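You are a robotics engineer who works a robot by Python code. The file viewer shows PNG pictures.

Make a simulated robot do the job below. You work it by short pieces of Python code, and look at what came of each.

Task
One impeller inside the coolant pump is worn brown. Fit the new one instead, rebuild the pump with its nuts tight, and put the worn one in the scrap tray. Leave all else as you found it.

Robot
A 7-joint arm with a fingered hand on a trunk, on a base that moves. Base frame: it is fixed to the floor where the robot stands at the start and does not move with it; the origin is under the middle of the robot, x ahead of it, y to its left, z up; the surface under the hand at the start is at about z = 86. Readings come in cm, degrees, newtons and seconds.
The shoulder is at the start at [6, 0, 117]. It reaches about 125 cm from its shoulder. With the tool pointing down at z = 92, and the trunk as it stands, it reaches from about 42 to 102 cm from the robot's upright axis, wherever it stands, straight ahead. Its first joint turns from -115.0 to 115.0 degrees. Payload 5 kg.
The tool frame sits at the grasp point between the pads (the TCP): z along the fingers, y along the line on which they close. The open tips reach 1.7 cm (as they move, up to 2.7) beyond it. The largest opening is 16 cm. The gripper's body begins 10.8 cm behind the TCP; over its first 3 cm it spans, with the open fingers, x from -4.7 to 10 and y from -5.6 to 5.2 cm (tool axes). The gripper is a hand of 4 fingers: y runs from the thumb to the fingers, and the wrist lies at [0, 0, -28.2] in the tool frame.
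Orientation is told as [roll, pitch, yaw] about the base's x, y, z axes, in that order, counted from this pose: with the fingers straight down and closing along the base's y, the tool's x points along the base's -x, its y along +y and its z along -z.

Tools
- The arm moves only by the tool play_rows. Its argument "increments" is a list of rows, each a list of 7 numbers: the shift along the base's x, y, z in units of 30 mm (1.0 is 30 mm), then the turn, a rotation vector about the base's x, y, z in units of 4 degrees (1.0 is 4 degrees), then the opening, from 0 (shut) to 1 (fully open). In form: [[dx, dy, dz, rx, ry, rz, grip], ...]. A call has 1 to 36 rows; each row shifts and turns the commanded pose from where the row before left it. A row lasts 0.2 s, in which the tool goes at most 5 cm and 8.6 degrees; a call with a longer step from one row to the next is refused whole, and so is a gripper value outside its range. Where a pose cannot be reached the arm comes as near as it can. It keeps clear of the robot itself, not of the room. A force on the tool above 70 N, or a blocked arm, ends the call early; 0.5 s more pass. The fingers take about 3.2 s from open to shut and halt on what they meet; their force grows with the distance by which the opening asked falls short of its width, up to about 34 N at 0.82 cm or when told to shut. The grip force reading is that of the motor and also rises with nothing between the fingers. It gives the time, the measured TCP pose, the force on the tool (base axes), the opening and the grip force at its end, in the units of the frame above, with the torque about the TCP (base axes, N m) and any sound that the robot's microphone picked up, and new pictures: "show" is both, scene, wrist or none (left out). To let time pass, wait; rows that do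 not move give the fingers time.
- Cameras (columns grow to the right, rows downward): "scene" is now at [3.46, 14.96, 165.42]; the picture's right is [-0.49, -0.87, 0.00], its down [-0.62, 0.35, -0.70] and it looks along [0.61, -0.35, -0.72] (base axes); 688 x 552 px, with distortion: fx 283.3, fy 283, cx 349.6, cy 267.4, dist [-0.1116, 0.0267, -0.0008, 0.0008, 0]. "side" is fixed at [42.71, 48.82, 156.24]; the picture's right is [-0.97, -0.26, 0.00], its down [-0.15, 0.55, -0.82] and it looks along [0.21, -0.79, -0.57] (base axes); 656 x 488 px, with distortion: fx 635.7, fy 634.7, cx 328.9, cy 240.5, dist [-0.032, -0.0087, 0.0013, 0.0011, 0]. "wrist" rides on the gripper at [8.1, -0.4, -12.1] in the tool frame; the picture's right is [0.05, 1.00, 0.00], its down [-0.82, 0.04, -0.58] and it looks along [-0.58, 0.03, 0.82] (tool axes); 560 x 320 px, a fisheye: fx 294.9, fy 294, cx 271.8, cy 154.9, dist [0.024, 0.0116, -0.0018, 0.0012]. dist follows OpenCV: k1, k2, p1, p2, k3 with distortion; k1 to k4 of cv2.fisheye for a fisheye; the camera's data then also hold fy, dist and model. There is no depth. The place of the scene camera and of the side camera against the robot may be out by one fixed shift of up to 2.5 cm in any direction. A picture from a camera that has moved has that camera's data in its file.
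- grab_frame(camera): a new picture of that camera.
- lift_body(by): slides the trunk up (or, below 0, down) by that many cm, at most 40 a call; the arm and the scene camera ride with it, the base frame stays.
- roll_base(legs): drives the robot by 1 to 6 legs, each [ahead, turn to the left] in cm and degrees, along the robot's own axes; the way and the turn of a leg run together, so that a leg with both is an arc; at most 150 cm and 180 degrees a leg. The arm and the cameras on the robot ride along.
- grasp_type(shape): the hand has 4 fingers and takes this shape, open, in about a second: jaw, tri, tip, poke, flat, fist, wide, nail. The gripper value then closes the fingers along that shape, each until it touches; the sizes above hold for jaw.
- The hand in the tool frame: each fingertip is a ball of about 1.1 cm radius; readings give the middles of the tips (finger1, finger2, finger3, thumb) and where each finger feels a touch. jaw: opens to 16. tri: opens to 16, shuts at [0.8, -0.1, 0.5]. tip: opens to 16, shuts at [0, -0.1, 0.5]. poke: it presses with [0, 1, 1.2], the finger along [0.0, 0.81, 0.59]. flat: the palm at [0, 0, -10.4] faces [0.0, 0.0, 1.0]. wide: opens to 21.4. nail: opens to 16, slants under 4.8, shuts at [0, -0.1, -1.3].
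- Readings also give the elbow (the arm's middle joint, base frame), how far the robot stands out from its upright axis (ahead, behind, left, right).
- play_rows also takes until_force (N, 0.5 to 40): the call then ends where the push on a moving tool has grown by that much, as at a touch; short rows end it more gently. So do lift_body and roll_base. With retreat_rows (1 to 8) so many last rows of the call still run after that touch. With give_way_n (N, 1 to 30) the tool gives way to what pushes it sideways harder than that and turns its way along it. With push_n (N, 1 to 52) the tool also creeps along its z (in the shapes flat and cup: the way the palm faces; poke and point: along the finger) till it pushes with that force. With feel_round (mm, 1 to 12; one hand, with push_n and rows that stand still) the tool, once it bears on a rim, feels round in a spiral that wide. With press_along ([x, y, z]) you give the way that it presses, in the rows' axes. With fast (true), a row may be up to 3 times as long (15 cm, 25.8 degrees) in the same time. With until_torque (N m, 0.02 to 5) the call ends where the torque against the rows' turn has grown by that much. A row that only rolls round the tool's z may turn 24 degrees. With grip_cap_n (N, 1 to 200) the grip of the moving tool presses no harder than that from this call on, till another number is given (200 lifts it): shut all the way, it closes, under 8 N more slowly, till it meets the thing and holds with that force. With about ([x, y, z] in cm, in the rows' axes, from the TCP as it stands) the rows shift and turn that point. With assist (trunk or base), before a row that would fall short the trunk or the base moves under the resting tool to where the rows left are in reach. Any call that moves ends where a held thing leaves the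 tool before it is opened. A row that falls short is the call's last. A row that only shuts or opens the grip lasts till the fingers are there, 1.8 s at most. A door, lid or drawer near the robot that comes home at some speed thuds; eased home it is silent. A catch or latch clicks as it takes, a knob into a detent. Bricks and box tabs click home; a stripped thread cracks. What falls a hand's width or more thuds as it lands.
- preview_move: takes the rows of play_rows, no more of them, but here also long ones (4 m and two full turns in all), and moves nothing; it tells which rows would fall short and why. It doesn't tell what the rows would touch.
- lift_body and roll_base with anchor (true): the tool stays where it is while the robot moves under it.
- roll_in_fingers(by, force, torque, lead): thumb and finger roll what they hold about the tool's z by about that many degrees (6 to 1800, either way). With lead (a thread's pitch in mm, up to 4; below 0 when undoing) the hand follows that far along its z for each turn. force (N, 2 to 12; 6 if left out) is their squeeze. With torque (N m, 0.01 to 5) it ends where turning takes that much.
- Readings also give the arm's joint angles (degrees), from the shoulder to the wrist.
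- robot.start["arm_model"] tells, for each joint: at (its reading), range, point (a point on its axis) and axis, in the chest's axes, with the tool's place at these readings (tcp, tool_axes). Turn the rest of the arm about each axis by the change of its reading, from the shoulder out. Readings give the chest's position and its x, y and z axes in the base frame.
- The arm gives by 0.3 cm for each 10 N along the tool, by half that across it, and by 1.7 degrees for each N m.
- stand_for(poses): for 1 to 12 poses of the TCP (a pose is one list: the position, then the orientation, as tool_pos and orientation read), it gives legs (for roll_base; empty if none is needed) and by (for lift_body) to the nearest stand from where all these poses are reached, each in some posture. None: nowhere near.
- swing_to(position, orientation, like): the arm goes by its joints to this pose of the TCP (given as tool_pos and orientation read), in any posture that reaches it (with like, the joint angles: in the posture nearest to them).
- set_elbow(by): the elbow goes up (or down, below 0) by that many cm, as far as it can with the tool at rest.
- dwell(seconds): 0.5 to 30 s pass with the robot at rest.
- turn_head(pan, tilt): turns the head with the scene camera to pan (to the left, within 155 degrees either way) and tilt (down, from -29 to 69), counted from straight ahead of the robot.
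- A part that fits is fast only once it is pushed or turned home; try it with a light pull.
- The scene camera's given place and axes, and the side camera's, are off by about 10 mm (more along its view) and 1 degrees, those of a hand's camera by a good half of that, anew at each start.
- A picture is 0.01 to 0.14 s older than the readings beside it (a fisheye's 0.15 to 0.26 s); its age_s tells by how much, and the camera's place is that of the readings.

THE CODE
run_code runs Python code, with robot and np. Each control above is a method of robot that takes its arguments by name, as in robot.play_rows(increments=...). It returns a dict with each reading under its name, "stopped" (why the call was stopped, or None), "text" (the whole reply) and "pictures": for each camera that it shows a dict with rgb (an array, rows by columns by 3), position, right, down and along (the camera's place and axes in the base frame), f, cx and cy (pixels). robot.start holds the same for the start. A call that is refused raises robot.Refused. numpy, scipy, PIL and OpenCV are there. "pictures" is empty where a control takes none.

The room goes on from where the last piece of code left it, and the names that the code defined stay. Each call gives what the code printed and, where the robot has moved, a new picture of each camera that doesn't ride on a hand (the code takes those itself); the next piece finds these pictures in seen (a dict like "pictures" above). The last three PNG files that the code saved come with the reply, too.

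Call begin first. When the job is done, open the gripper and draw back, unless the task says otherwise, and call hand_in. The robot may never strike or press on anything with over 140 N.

Request:
begin()

```text
The code runs in /workdir/runs/start0.
clock: 0.0
tool_pos: [65.48, 18.81, 112.92]
orientation: [-0.1, 0.0, 0.0]
wrist_force: [-0.7, -0.6, 0.0]
moment: [-0.01, -0.01, 0.02]
finger_gap: 16.01
grip_force: 0.0
shape: jaw
fingertips: [[3.02, 8.97, 0.72], [0.01, 9.02, 0.66], [-2.94, 9.06, 0.64], [-0.08, -9.15, 0.32]]
joint angles: [-3.8, 21.0, 17.1, 102.5, -7.2, 57.5, -66.3]
elbow: [27.61, 2.67, 162.13]
trunk travel left (down, up): [-52.5, 46.5]
robot x, y, heading: [-0.04, 0.14, -0.0]
stands out: [71.9, 31.0, 35.0, 35.0]
chest position: [0.03, -0.07, 116.94]
chest axes: [[1.0, 0.0, -0.0001], [0.0, 1.0, -0.0001], [0.0001, 0.0001, 1.0]]
head pan, tilt: [-29.6, 45.7]
at 0 s; pictures: scene, side
```

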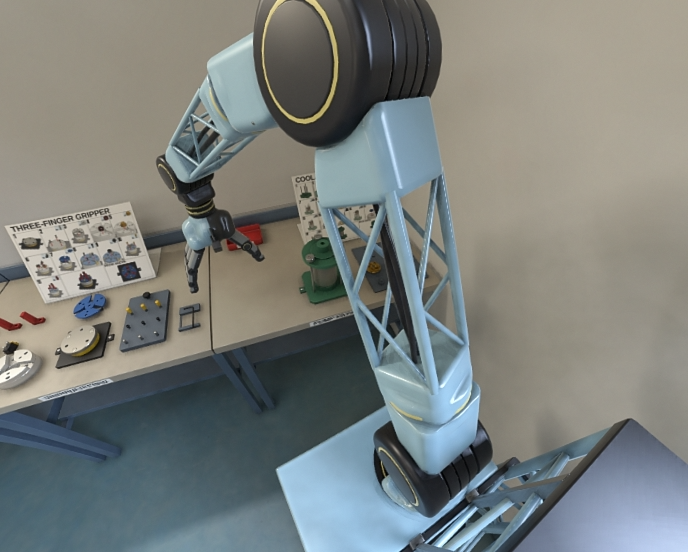

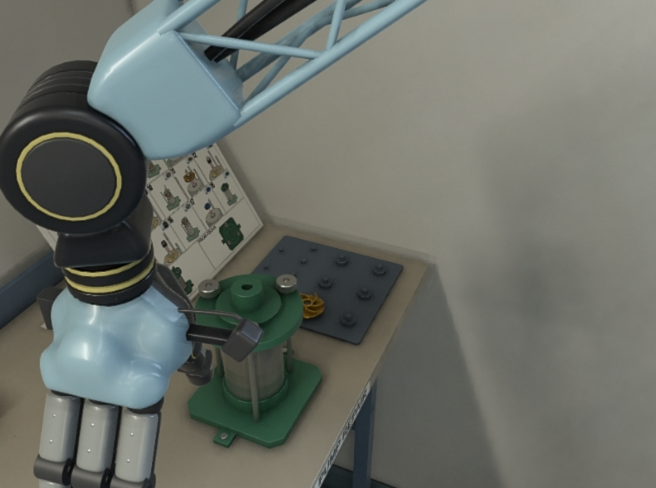

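```python
import numpy as np, cv2, json
from PIL import Image
print(robot.start.keys())
for k,v in robot.start.items():
    if k not in('pictures','text'): print(k, v)
for k,p in robot.start['pictures'].items():
    print(k,{a:b for a,b in p.items() if a!='rgb'})
r=robot.grab_frame(camera='wrist')
print(r.keys())
for k,p in r['pictures'].items():
    print(k,{a:b for a,b in p.items() if a!='rgb'})
    Image.fromarray(p['rgb']).resize((1120,640),Image.LANCZOS).save('w.png')
print([m for m in dir(robot) if not m.startswith('_')])
```

```text
dict_keys(['stopped', 'text', 'clock', 'tool_pos', 'orientation', 'wrist_force', 'moment', 'finger_gap', 'grip_force', 'shape', 'fingertips', 'joint angles', 'elbow', 'trunk travel left (down, up)', 'robot x, y, heading', 'stands out', 'chest position', 'chest axes', 'head pan, tilt', 'pictures', 'arm_model'])
stopped None
clock 0.0
tool_pos [65.48, 18.81, 112.92]
orientation [-0.1, 0.0, 0.0]
wrist_force [-0.7, -0.6, 0.0]
moment [-0.01, -0.01, 0.02]
finger_gap 16.01
grip_force 0.0
shape jaw
fingertips [[3.02, 8.97, 0.72], [0.01, 9.02, 0.66], [-2.94, 9.06, 0.64], [-0.08, -9.15, 0.32]]
joint angles [-3.8, 21.0, 17.1, 102.5, -7.2, 57.5, -66.3]
elbow [27.61, 2.67, 162.13]
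trunk travel left (down, up) [-52.5, 46.5]
robot x, y, heading [-0.04, 0.14, -0.0]
stands out [71.9, 31.0, 35.0, 35.0]
chest position [0.03, -0.07, 116.94]
chest axes [[1.0, 0.0, -0.0001], [0.0, 1.0, -0.0001], [0.0001, 0.0001, 1.0]]
head pan, tilt [-29.6, 45.7]
arm_model {'at': [-3.8, 20.98, 17.14, 102.54, -7.21, 57.54, -66.25], 'range': [[-112.0, 112.0], [-18.0, 155.0], [-147.0, 147.0], [2.0, 147.0], [-164.0, 164.0], [-115.0, 115.0], [-172.0, 172.0]], 'point': [[5.99, -0.01, -9.99], [5.99, -0.01, 0.01], [11.34, 0.34, 13.99], [27.58, 2.69, 45.14], [41.29, 8.13, 40.85], [65.5, 18.78, 24.04], [65.5, 18.78, 17.04]], 'axis': [[0.0001, 0.0001, -1.0], [-0.0664, 0.9978, 0.0001], [0.3571, 0.0236, 0.9338], [-0.338, 0.9352, 0.1056], [0.7725, 0.3398, -0.5365], [-0.4028, 0.9153, -0.0002], [0.0003, -0.0001, -1.0]], 'slides': [False, False, False, False, False, False, False], 'tcp': [65.51, 18.78, -4.13], 'tool_axes': [[-1.0, -0.0001, -0.0003], [-0.0001, 1.0, -0.0001], [0.0003, -0.0001, -1.0]]}
scene {'position': array([  3.46,  14.96, 165.42]), 'right': array([-4.944e-01, -8.692e-01,  1.000e-04]), 'down': array([-0.6225,  0.354 , -0.6979]), 'along': array([ 0.6066, -0.3452, -0.7162]), 'f': 283.3, 'cx': 349.6, 'cy': 267.4, 'fy': 283.0, 'dist': array([-0.1116,  0.0267, -0.0008,  0.0008,  0.    ]), 'model': 'radial', 'age_s': 0.026}
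wrist {'position': array([ 57.35,  18.42, 124.88]), 'right': array([-5.140e-02,  9.987e-01, -7.000e-04]), 'down': array([0.815 , 0.0424, 0.5779]), 'along': array([ 0.5771,  0.0291, -0.8161]), 'f': 294.9, 'cx': 271.8, 'cy': 154.9, 'fy': 294.0, 'dist': array([ 0.024 ,  0.0116, -0.0018,  0.0012]), 'model': 'fisheye', 'age_s': 0.23}
side {'position': array([ 42.71,  48.82, 156.24]), 'right': array([-0.9655, -0.2604,  0.    ]), 'down': array([-0.1483,  0.5497, -0.8221]), 'along': array([ 0.2141, -0.7937, -0.5694]), 'f': 635.7, 'cx': 328.9, 'cy': 240.5, 'fy': 634.7, 'dist': array([-0.032 , -0.0087,  0.0013,  0.0011,  0.    ]), 'model': 'radial', 'age_s': 0.048}
dict_keys(['stopped', 'text', 'taken', 'pictures'])
wrist {'position': array([ 57.35,  18.42, 124.88]), 'right': array([-5.140e-02,  9.987e-01, -7.000e-04]), 'down': array([0.815 , 0.0424, 0.5779]), 'along': array([ 0.5771,  0.0291, -0.8161]), 'f': 294.9, 'cx': 271.8, 'cy': 154.9, 'fy': 294.0, 'dist': array([ 0.024 ,  0.0116, -0.0018,  0.0012]), 'model': 'fisheye', 'age_s': 0.23}
['Refused', 'start']
at 0 s; pictures: w.png
```

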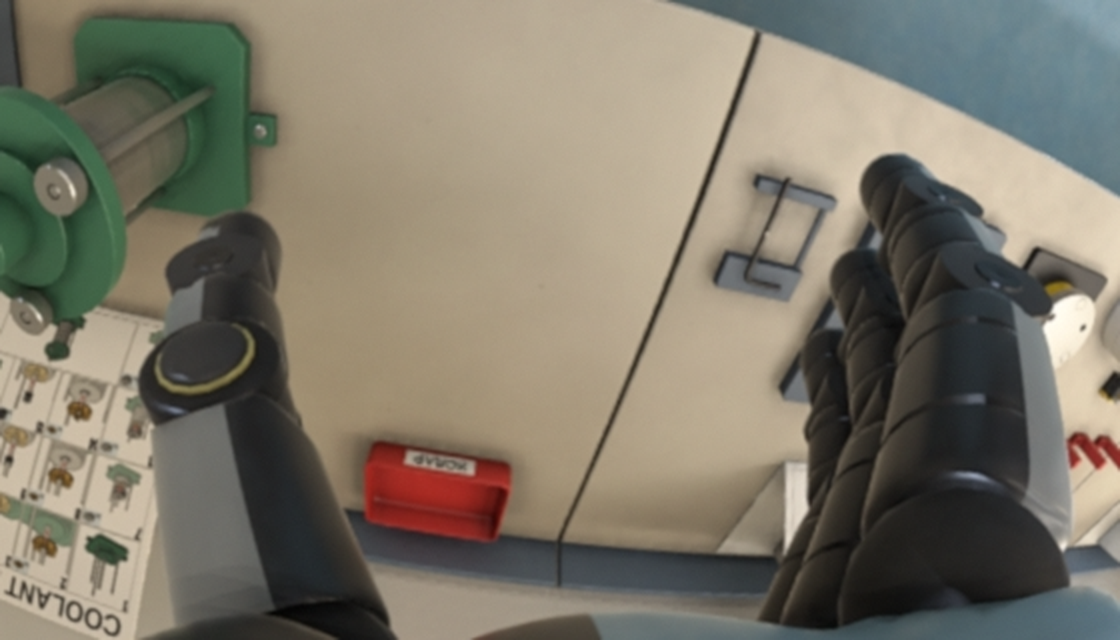

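```python
from scipy.spatial.transform import Rotation as Rot
R0=np.diag([-1.,1,-1])
def ori2R(o): return Rot.from_euler('xyz',o,degrees=True).as_matrix()@R0
def R2ori(R): return Rot.from_matrix(R@R0).as_euler('xyz',degrees=True)
def ray(p,u,v):
    K=np.array([[p['f'],0,p['cx']],[0,p['fy'],p['cy']],[0,0,1.]])
    pt=np.array([[[u,v]]],float)
    if p['model']=='fisheye':
        x=cv2.fisheye.undistortPoints(pt,K,np.array(p['dist'],float).reshape(4,1))[0,0]
    else:
        x=cv2.undistortPointsIter(pt,K,np.array(p['dist'],float),None,None,(3,100,1e-9))[0,0]
    d=x[0]*np.array(p['right'])+x[1]*np.array(p['down'])+np.array(p['along'])
    return np.array(p['position'],float),d/np.linalg.norm(d)
def onz(p,u,v,z):
    o,d=ray(p,u,v); return o+d*(z-o[2])/d[2]
def proj(p,P):
    P=np.atleast_2d(np.array(P,float))-p['position']
    c=np.stack([P@p['right'],P@p['down'],P@p['along']],1)
    K=np.array([[p['f'],0,p['cx']],[0,p['fy'],p['cy']],[0,0,1.]])
    if p['model']=='fisheye':
        rr=np.hypot(c[:,0],c[:,1])+1e-12; th=np.arctan2(rr,c[:,2]); k=p['dist']
        td=th*(1+k[0]*th**2+k[1]*th**4+k[2]*th**6+k[3]*th**8)
        return np.stack([p['f']*td*c[:,0]/rr+p['cx'],p['fy']*td*c[:,1]/rr+p['cy']],1)
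    return cv2.projectPoints(c.reshape(-1,1,3),np.zeros(3),np.zeros(3),K,np.array(p['dist'],float))[0].reshape(-1,2)
def tri(obs):
    A=np.zeros((3,3));b=np.zeros(3);rs=[]
    for p,u,v in obs:
        o,d=ray(p,u,v);M=np.eye(3)-np.outer(d,d);A+=M;b+=M@o;rs.append((o,M))
    X=np.linalg.solve(A,b)
    return X,[round(float(np.linalg.norm(M@(X-o))),2) for o,M in rs]
def save(p,name,s=2,box=None,rot=False):
    im=Image.fromarray(p['rgb'] if isinstance(p,dict) else p)
    if box: im=im.crop(box)
    im=im.resize((int(im.width*s),int(im.height*s)),Image.LANCZOS)
    if rot: im=im.rotate(180)
    im.save(name)
def cam(c): return robot.grab_frame(camera=c)['pictures'][c]
S=robot.start['pictures']
sc,sd,w0=S['scene'],S['side'],S['wrist']
print('tab screw',tri([(sd,224,436),(w0,130,65.5)]))
print('nut A',tri([(sd,208,286),(w0,14,156)]))
print('nut near', onz(w0,28,94,106), onz(sd,256,325,106))
print('tray',onz(w0,220,232,89),onz(sc,245,237,88))
print('pump',onz(sc,325,285,87),onz(sd,255,400,87))
print('imp', onz(sd,310,305,88),onz(sc,374,267,88))
for uv in [(286,237),(403,265),(359,343)]: print('mat',onz(sd,*uv,87))
for uv in [(263,226),(215,143),(180,300)]: print('poster',onz(sd,*uv,86))
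save(sd,'a.png',3,(140,130,440,470))
save(sc,'b.png',4,(200,150,450,360))
```

```text
tab screw (array([71.41198498, -2.89752538, 83.08778616]), [0.48, 0.48])
nut A (array([ 75.22576078, -11.57042867, 102.7574395 ]), [0.61, 0.61])
nut near [ 65.40164399  -2.01308996 106.        ] [ 65.29476215  -2.28279243 106.        ]
tray [101.24557817  10.78069853  89.        ] [107.51567536   8.03034281  88.        ]
pump [ 66.51342174 -10.59384686  87.        ] [68.51412583 -6.91853228 87.        ]
imp [ 66.51247452 -27.48249573  88.        ] [ 64.60601522 -30.56995692  88.        ]
mat [ 77.04442721 -46.68811697  87.        ]
mat [ 53.74887813 -43.6550857   87.        ]
mat [ 56.95301997 -21.90439687  87.        ]
poster [ 83.2340453  -50.59102738  86.        ]
poster [107.83105333 -83.11914996  86.        ]
poster [ 89.08845001 -25.15212813  86.        ]
at 0 s; pictures: a.png, b.png
```

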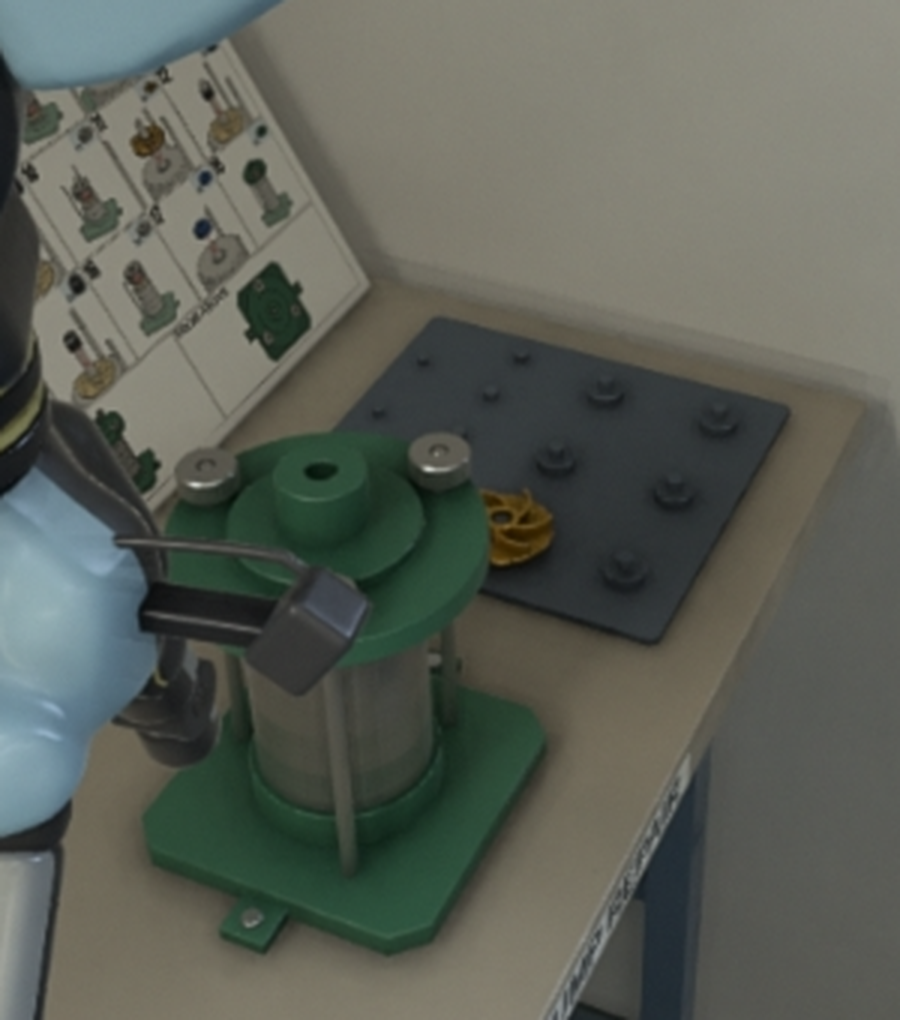

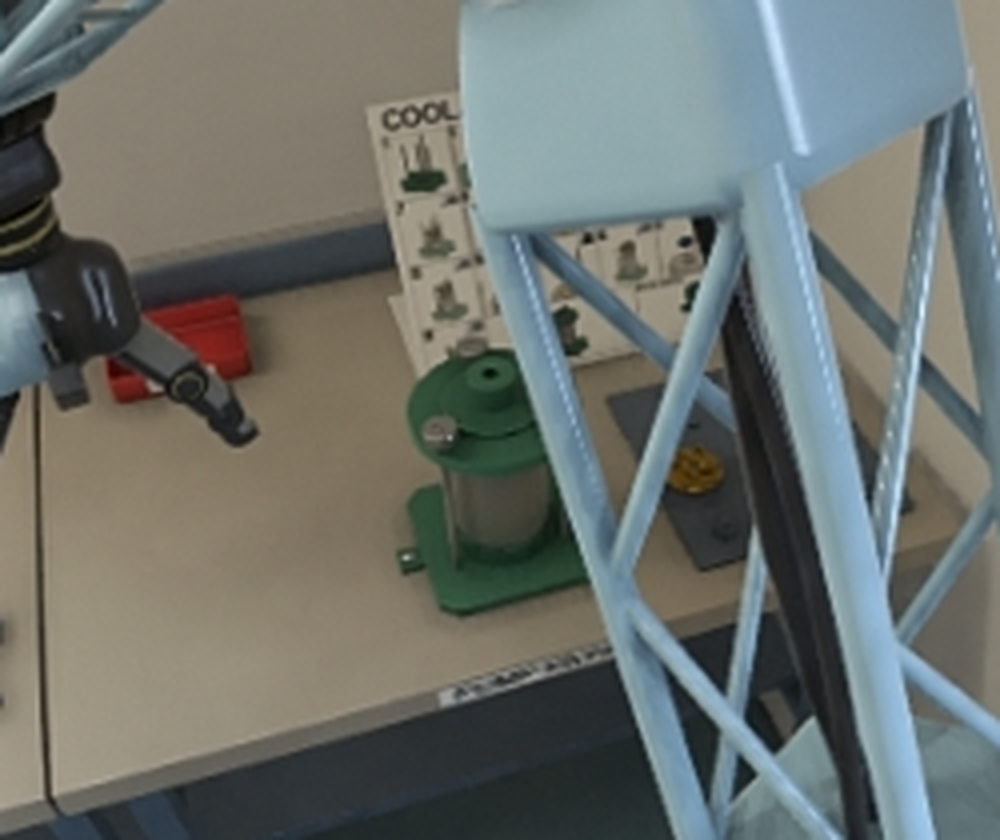

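```python
ST={'r':robot.start,'g':1.0}
def upd(r):
    if 'tool_pos' in r: ST['r']=r
    return r
def pos(): return np.array(ST['r']['tool_pos'],float)
def rot(): return ori2R(ST['r']['orientation'])
def rep(r=None,full=False):
    r=r or ST['r']
    if full: print(r['text']); return
    print('t',r['clock'],'pos',r['tool_pos'],'ori',r['orientation'],'F',r['wrist_force'],'M',r['moment'],'gap',r['finger_gap'],'gf',r['grip_force'],'stop',r['stopped'])
def rows_to(P=None,ori=None,g=None,step=3.0,astep=6.0,n=None,P0=None,Rs=None):
    P0=pos() if P0 is None else P0; Rs=rot() if Rs is None else Rs
    d=np.zeros(3) if P is None else np.array(P,float)-P0
    if ori is None: rv=np.zeros(3)
    else:
        Rt=ori if np.array(ori).shape==(3,3) else ori2R(ori)
        rv=Rot.from_matrix(Rt@Rs.T).as_rotvec(degrees=True)
    if n is None: n=max(1,int(np.ceil(max(np.linalg.norm(d)/step,np.linalg.norm(rv)/astep))))
    g=ST['g'] if g is None else g
    return [[*(d/n/3),*(rv/n/4),g] for _ in range(n)]
def play(rows,**k):
    rows=[[float(x) for x in r] for r in rows]
    r=None
    for i in range(0,len(rows),36):
        r=upd(robot.play_rows(increments=rows[i:i+36],**k))
        ST['g']=rows[min(i+35,len(rows)-1)][6]
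        if r['stopped']: break
    return r
def move(P=None,ori=None,g=None,step=3.0,astep=6.0,quiet=False,**k):
    r=play(rows_to(P,ori,g,step,astep),**k)
    if not quiet or r['stopped']: rep(r)
    return r
def prev(P=None,ori=None):
    print(robot.preview_move(increments=[[float(x) for x in r] for r in rows_to(P,ori)])['text'])
move([65,10,125],[0,0,0])
r=move([70,-26,126],[0,-15,0])
print(r['text'])
w=cam('wrist'); save(w,'w.png',2.5,rot=True)
```

```text
t 1.6 pos [64.89, 9.9, 125.0] ori [-0.1, 0.0, 0.0] F [-1.0, 0.5, 0.5] M [0.02, 0.01, -0.01] gap 16.01 gf 0.1 stop None
t 4.7 pos [70.07, -25.97, 125.9] ori [0.5, -14.7, 0.2] F [-0.6, -0.6, -0.6] M [-0.01, -0.02, -0.01] gap 16.01 gf 0.1 stop None
clock: 4.7
tool_pos: [70.07, -25.97, 125.9]
orientation: [0.5, -14.7, 0.2]
wrist_force: [-0.6, -0.6, -0.6]
moment: [-0.01, -0.02, -0.01]
finger_gap: 16.01
grip_force: 0.1
shape: jaw
fingertips: [[2.96, 9.06, 0.58], [0.02, 8.95, 0.59], [-3.01, 8.98, 0.6], [-0.08, -9.15, 0.32]]
joint angles: [29.2, 15.8, 5.5, 93.0, 5.8, 58.2, -116.9]
elbow: [21.63, -8.31, 163.96]
joints allow a turn about the tool's z of: [330.0, -60.0]
trunk travel left (down, up): [-52.5, 46.5]
robot x, y, heading: [-0.04, 0.14, -0.0]
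stands out: [74.5, 31.0, 35.0, 36.8]
chest position: [0.02, -0.06, 116.94]
chest axes: [[1.0, 0.0001, 0.0], [-0.0001, 1.0, -0.0002], [0.0, 0.0002, 1.0]]
head pan, tilt: [-29.6, 45.7]
at 5 s; pictures: scene, side, w.png
```

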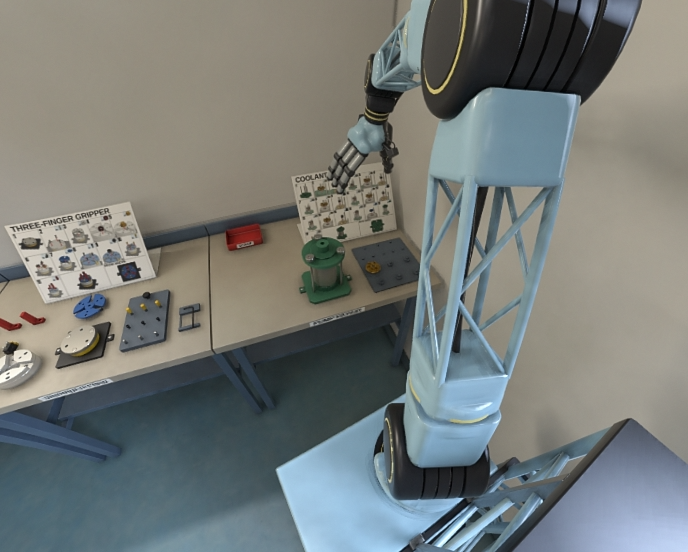

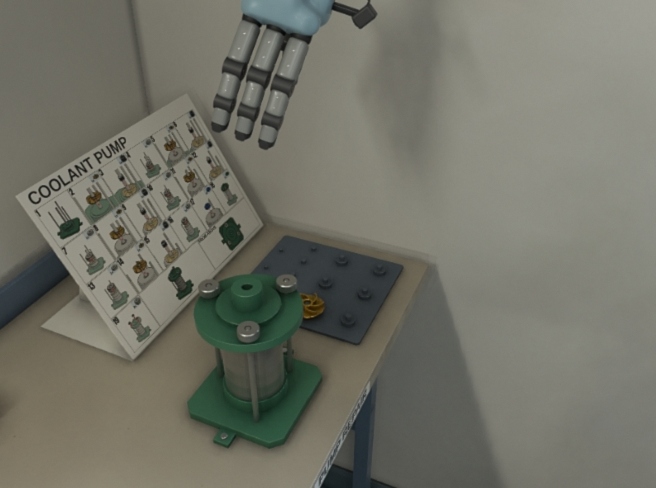

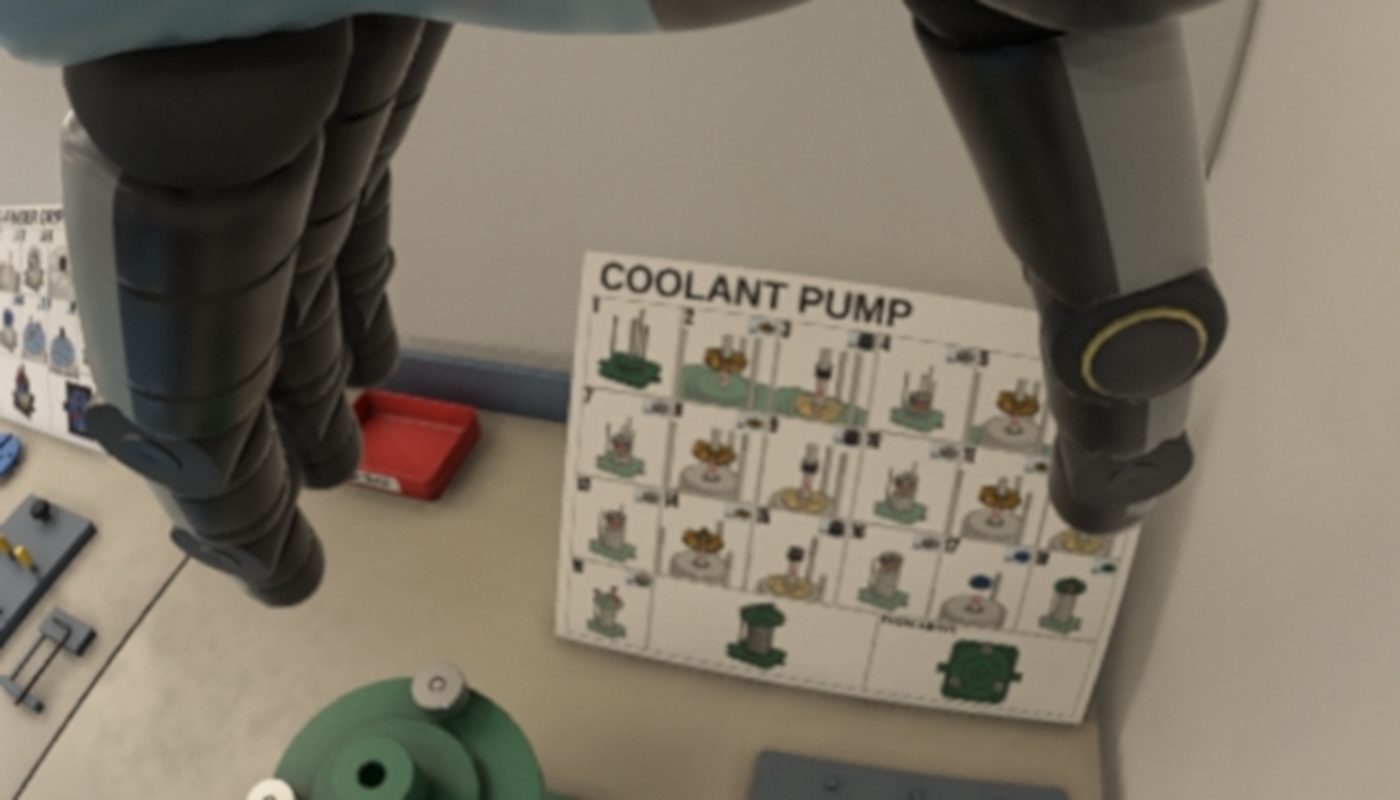

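```python
w1=w; sd1=seen['side']; sc1=seen['scene']
def unrot(u,v,s=2.5,box=(0,0,560,320)): return box[2]-u/s-0.5, box[3]-v/s-0.5
print('TL',tri([(w1,*unrot(587,252)),(sd1,16,193),(sc1,292,177)]))
print('BL',tri([(w1,*unrot(556,635)),(sd1,134,360)]))
print('BR',tri([(w1,*unrot(1082,723)),(sd1,263,226),(sc1,397,229)]))
print('nutA',tri([(w1,*unrot(437,684)),(sd1,208,286),(w0,14,156)]))
print('hole',tri([(w1,*unrot(371,773)),(sd1,247,287),(sc1,322,243)]))
print('matBL',tri([(w1,*unrot(760,752)),(sc1,352,249)]))
print('matBR',tri([(w1,*unrot(1062,791)),(sc1,399,238),(sd1,286,236)]))
save(sd1,'a.png',4,(0,80,280,370))
save(sd1,'b.png',5,(180,220,420,460))
```

```text
TL (array([105.64217001, -15.16941448, 110.78892934]), [0.68, 0.74, 1.27])
BL (array([ 90.65765989, -11.64176983,  84.34843134]), [0.02, 0.02])
BR (array([ 84.87391114, -56.11025715,  82.20671898]), [0.82, 0.57, 1.0])
nutA (array([ 75.25563801, -11.48386207, 102.86156665]), [0.17, 0.55, 0.67])
hole (array([ 69.37698627, -11.01109636, 104.62016279]), [0.56, 0.67, 1.01])
matBL (array([ 80.05716855, -28.95564413,  86.24785466]), [0.77, 0.77])
matBR (array([ 78.55307561, -52.5316731 ,  83.00528453]), [0.71, 0.87, 0.56])
at 5 s; pictures: a.png, b.png
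```

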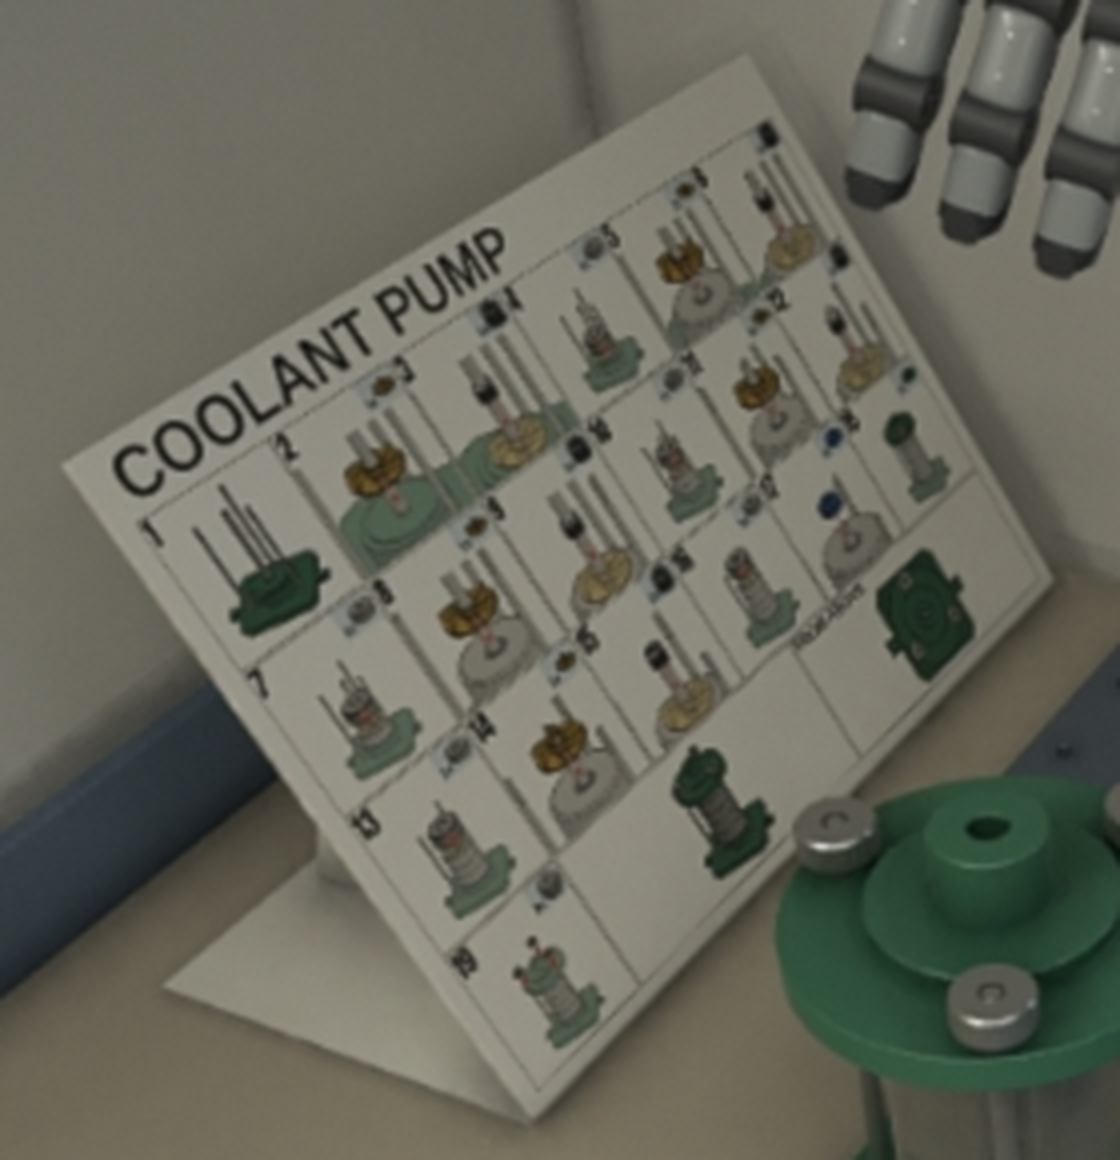

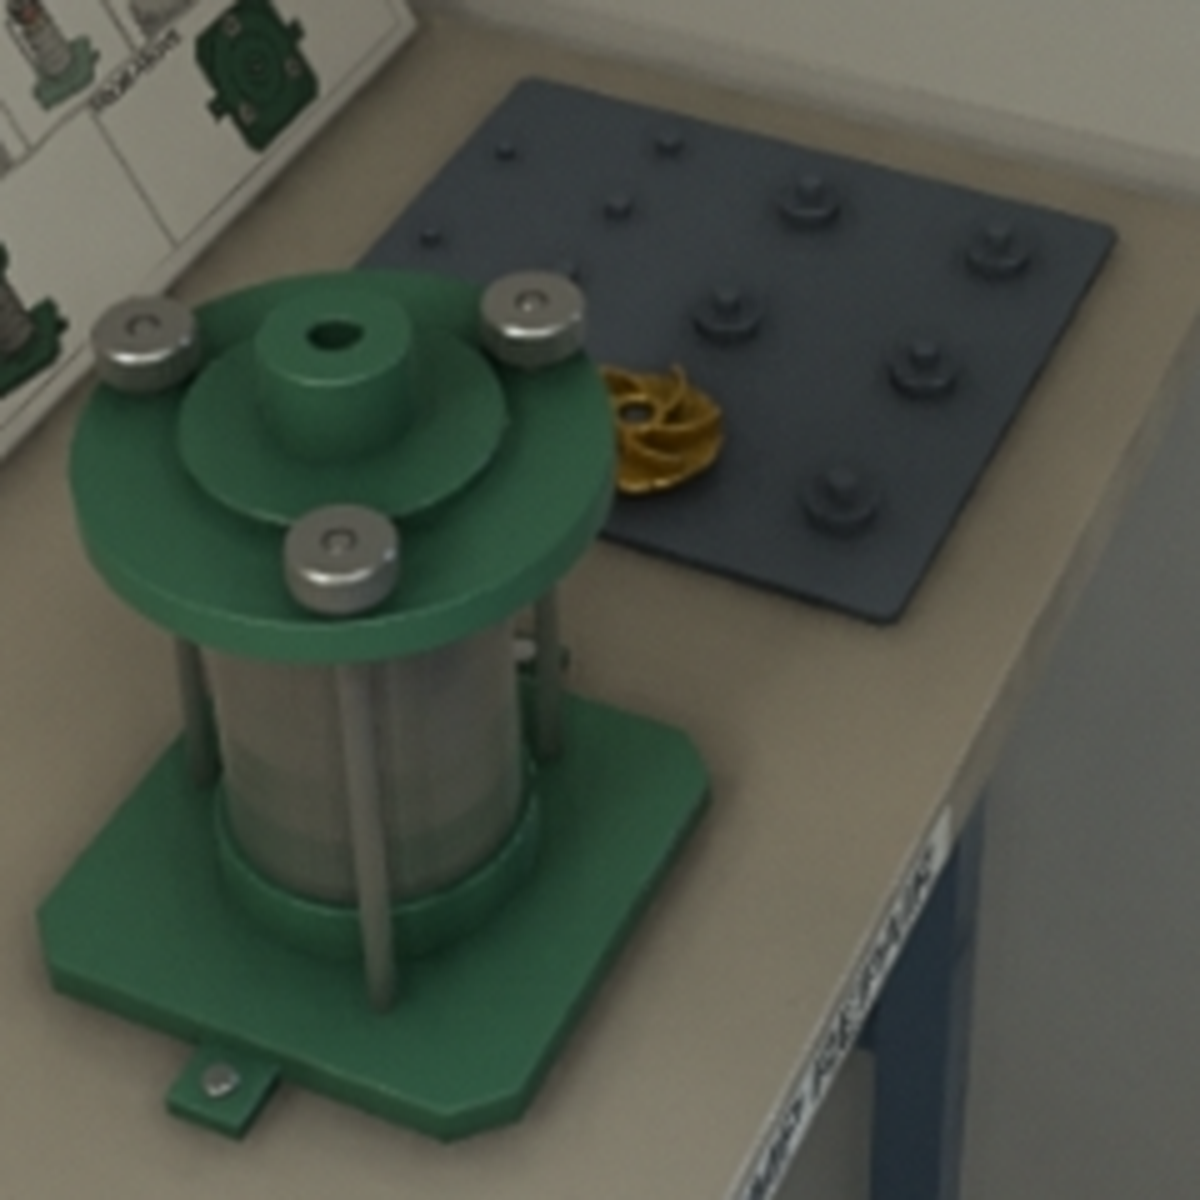

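```python
move([80,-30,118],[0,-15,-7])
move([89,-28,107],[0,-15,-7],step=2)
wa=cam('wrist'); save(wa,'a.png',2.5,rot=True)
move([87.5,-38,107],[0,-15,-7],step=2)
wb=cam('wrist'); save(wb,'b.png',2.5,rot=True)
move([83,-33,100],[0,-15,-7],step=2)
wc=cam('wrist'); save(wc,'c.png',2.5,rot=True)
```

```text
t 6.1 pos [79.85, -30.08, 117.98] ori [-0.4, -15.2, -6.9] F [-0.5, 0.6, 0.1] M [0.02, -0.04, 0.03] gap 16.01 gf 0.0 stop None
t 8.1 pos [89.07, -27.74, 107.14] ori [0.1, -14.8, -7.4] F [-0.2, -0.1, 0.1] M [0.02, -0.03, -0.02] gap 16.01 gf 0.1 stop None
t 9.7 pos [87.59, -38.02, 107.01] ori [0.2, -14.8, -6.8] F [0.3, 0.1, -0.7] M [0.01, 0.03, 0.0] gap 16.01 gf 0.0 stop None
t 11.1 pos [82.91, -33.15, 100.02] ori [-0.1, -15.4, -6.9] F [-0.2, 0.3, -0.1] M [-0.01, 0.0, 0.02] gap 16.01 gf 0.0 stop None
at 11 s; pictures: scene, side, a.png, b.png, c.png
```

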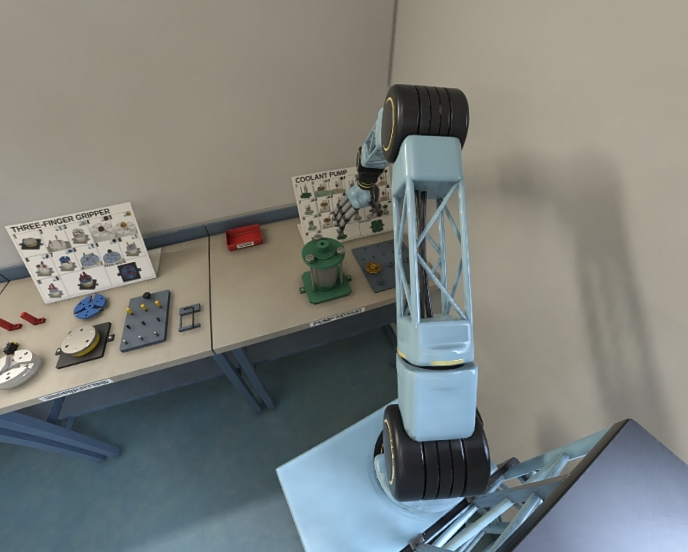

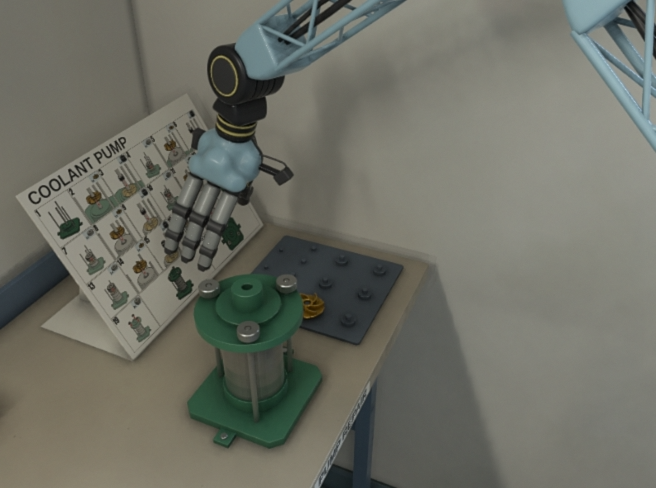

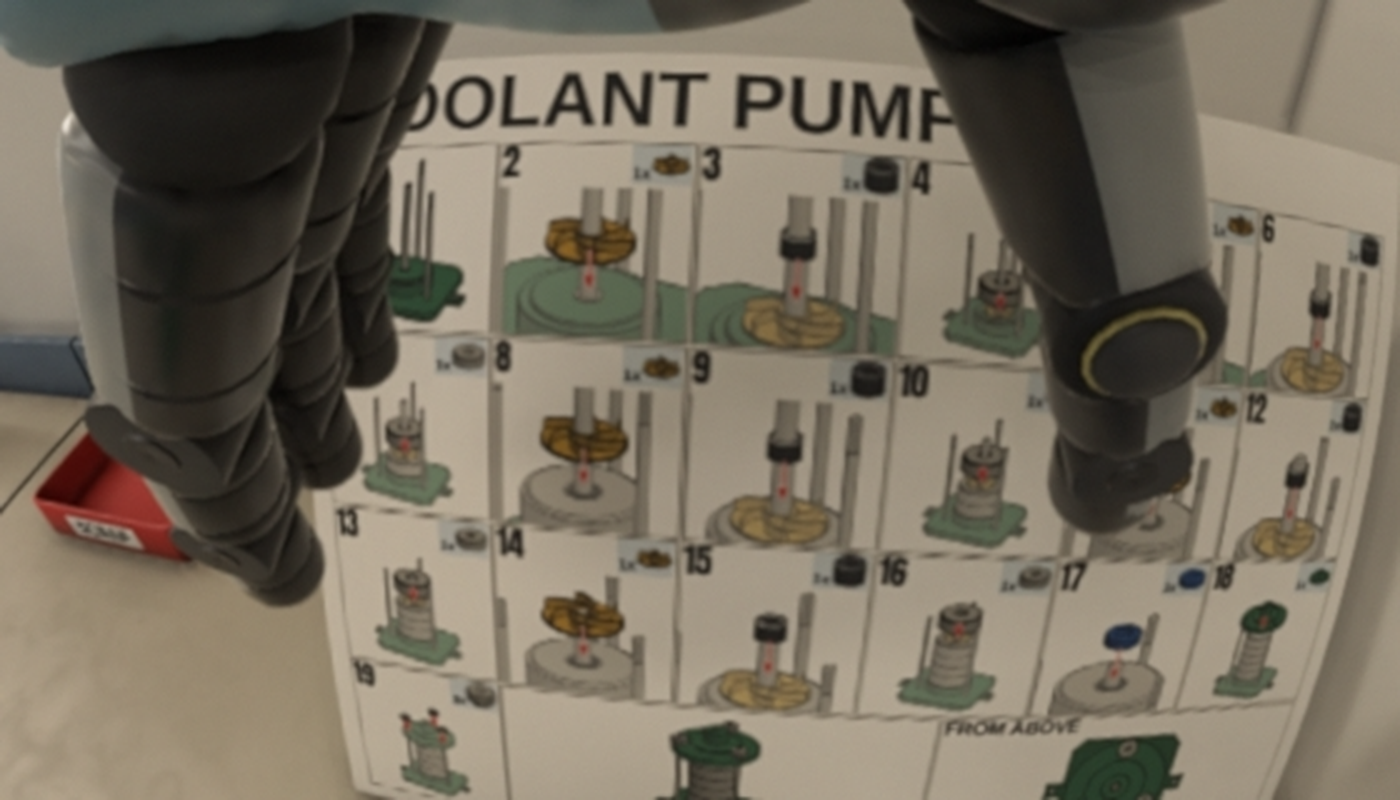

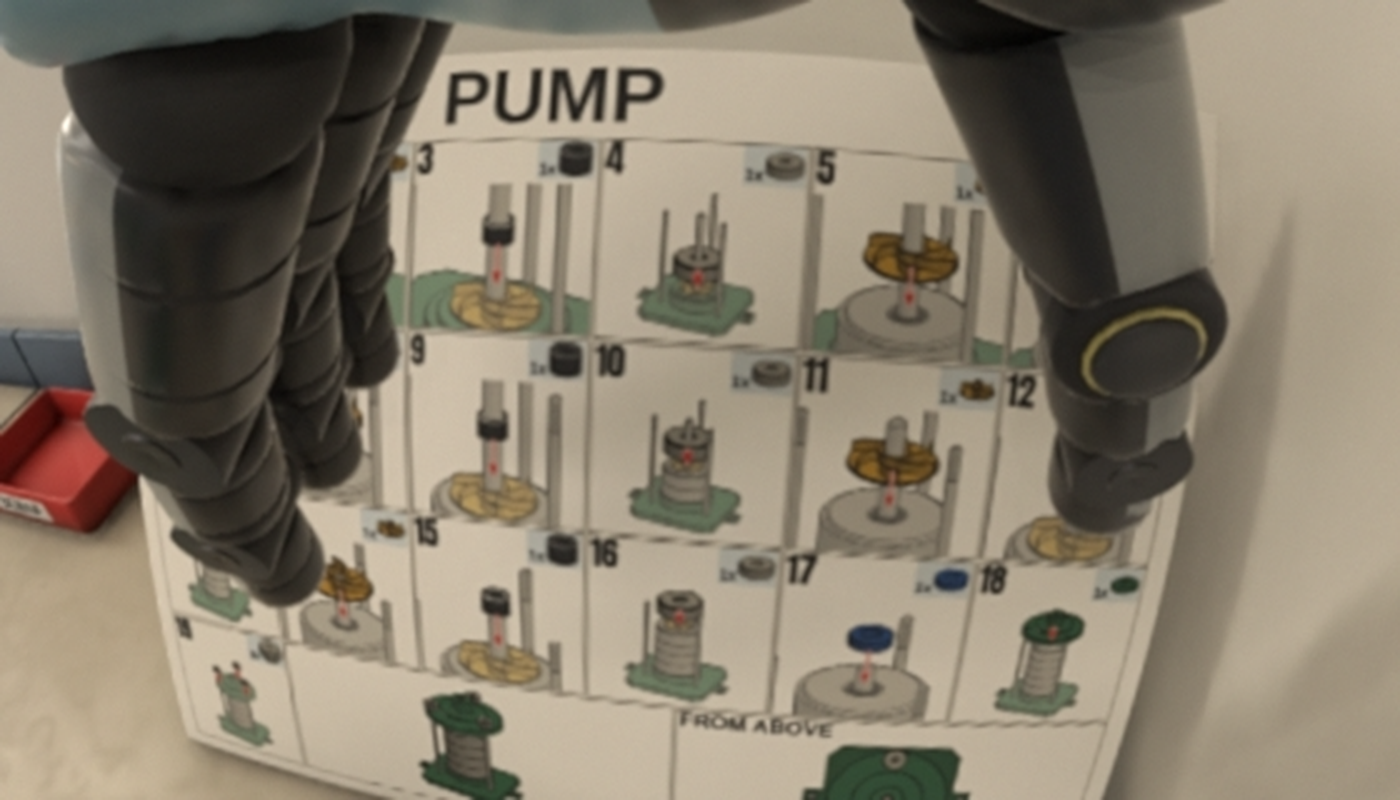

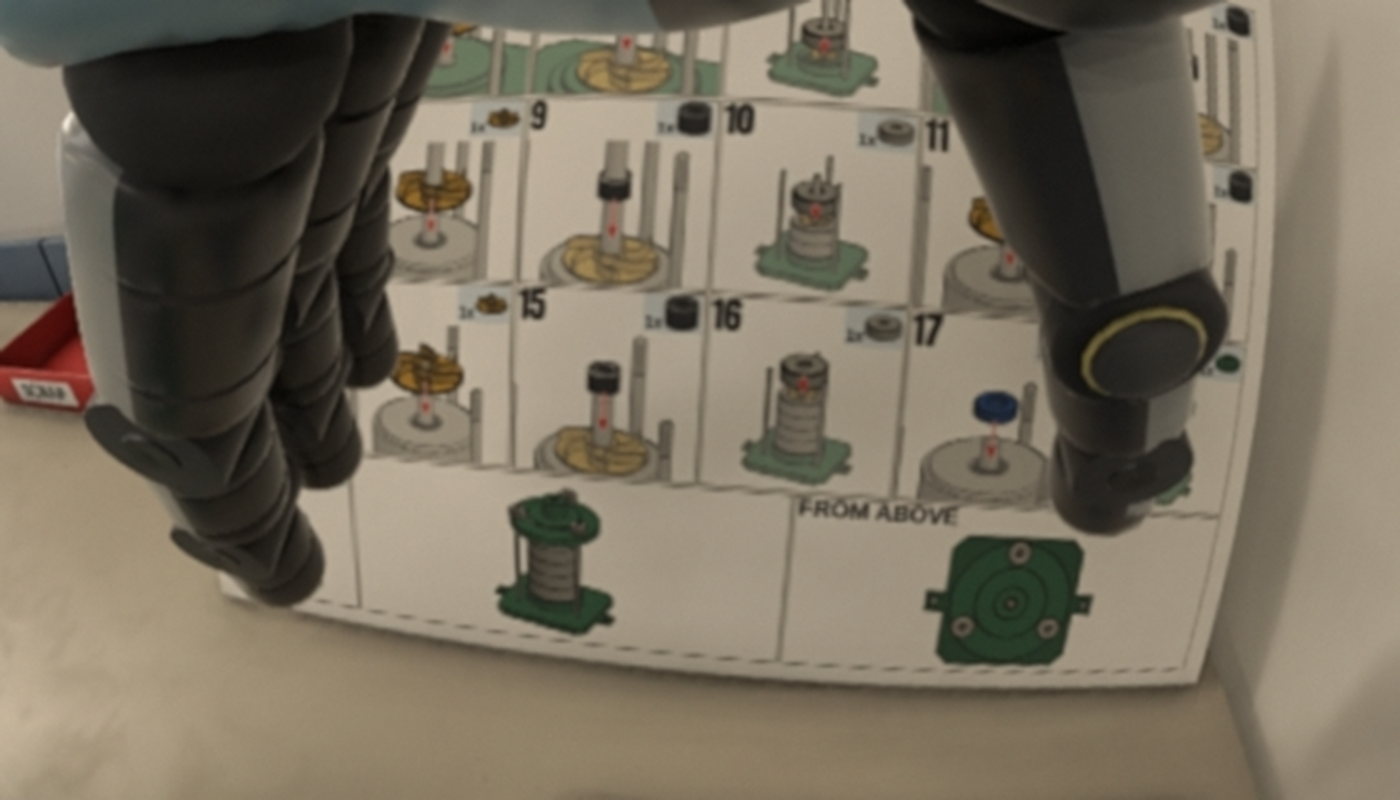

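```python
import time
def wshot():
    robot.dwell(seconds=0.5)
    r=upd(robot.dwell(seconds=0.5))
    p=cam('wrist'); p['tp']=pos(); p['tR']=rot(); p['r']={k:v for k,v in r.items() if k not in('pictures',)}
    return p
CAL=[]
move([76,-36,112],[0,0,-7],step=2)
move([70,-37,108],[0,15,-7],step=2)
p=wshot();CAL.append(p); save(p,'a.png',2.5,rot=True)
move([70,-37,100],[0,0,-7],step=2)
p=wshot();CAL.append(p); save(p,'b.png',2.5,rot=True)
move([70,-37,116],[0,0,-7],step=3)
move([67,-11,114],[0,15,-7],step=3)
p=wshot();CAL.append(p); save(p,'c.png',2.5,rot=True)
```

```text
t 13.1 pos [76.2, -35.91, 112.04] ori [-0.2, -0.1, -6.9] F [-0.3, 0.3, -0.2] M [0.0, 0.03, -0.01] gap 16.01 gf 0.0 stop None
t 14.3 pos [69.96, -37.12, 107.83] ori [0.0, 15.0, -7.3] F [0.5, 0.6, 0.0] M [-0.02, 0.01, 0.0] gap 16.01 gf 0.0 stop None
t 16.5 pos [70.09, -36.9, 100.15] ori [0.0, 0.0, -6.9] F [-0.8, 0.1, -0.9] M [-0.04, 0.02, -0.01] gap 16.01 gf 0.1 stop None
t 19.1 pos [69.81, -37.11, 115.88] ori [0.0, -0.1, -6.9] F [0.1, -0.3, -0.2] M [0.04, 0.0, 0.03] gap 16.01 gf 0.0 stop None
t 21.4 pos [67.0, -10.88, 114.16] ori [-0.5, 15.0, -7.3] F [0.1, -0.1, 0.4] M [0.02, 0.01, -0.01] gap 16.01 gf 0.0 stop None
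at 22 s; pictures: scene, side, a.png, b.png, c.png
```

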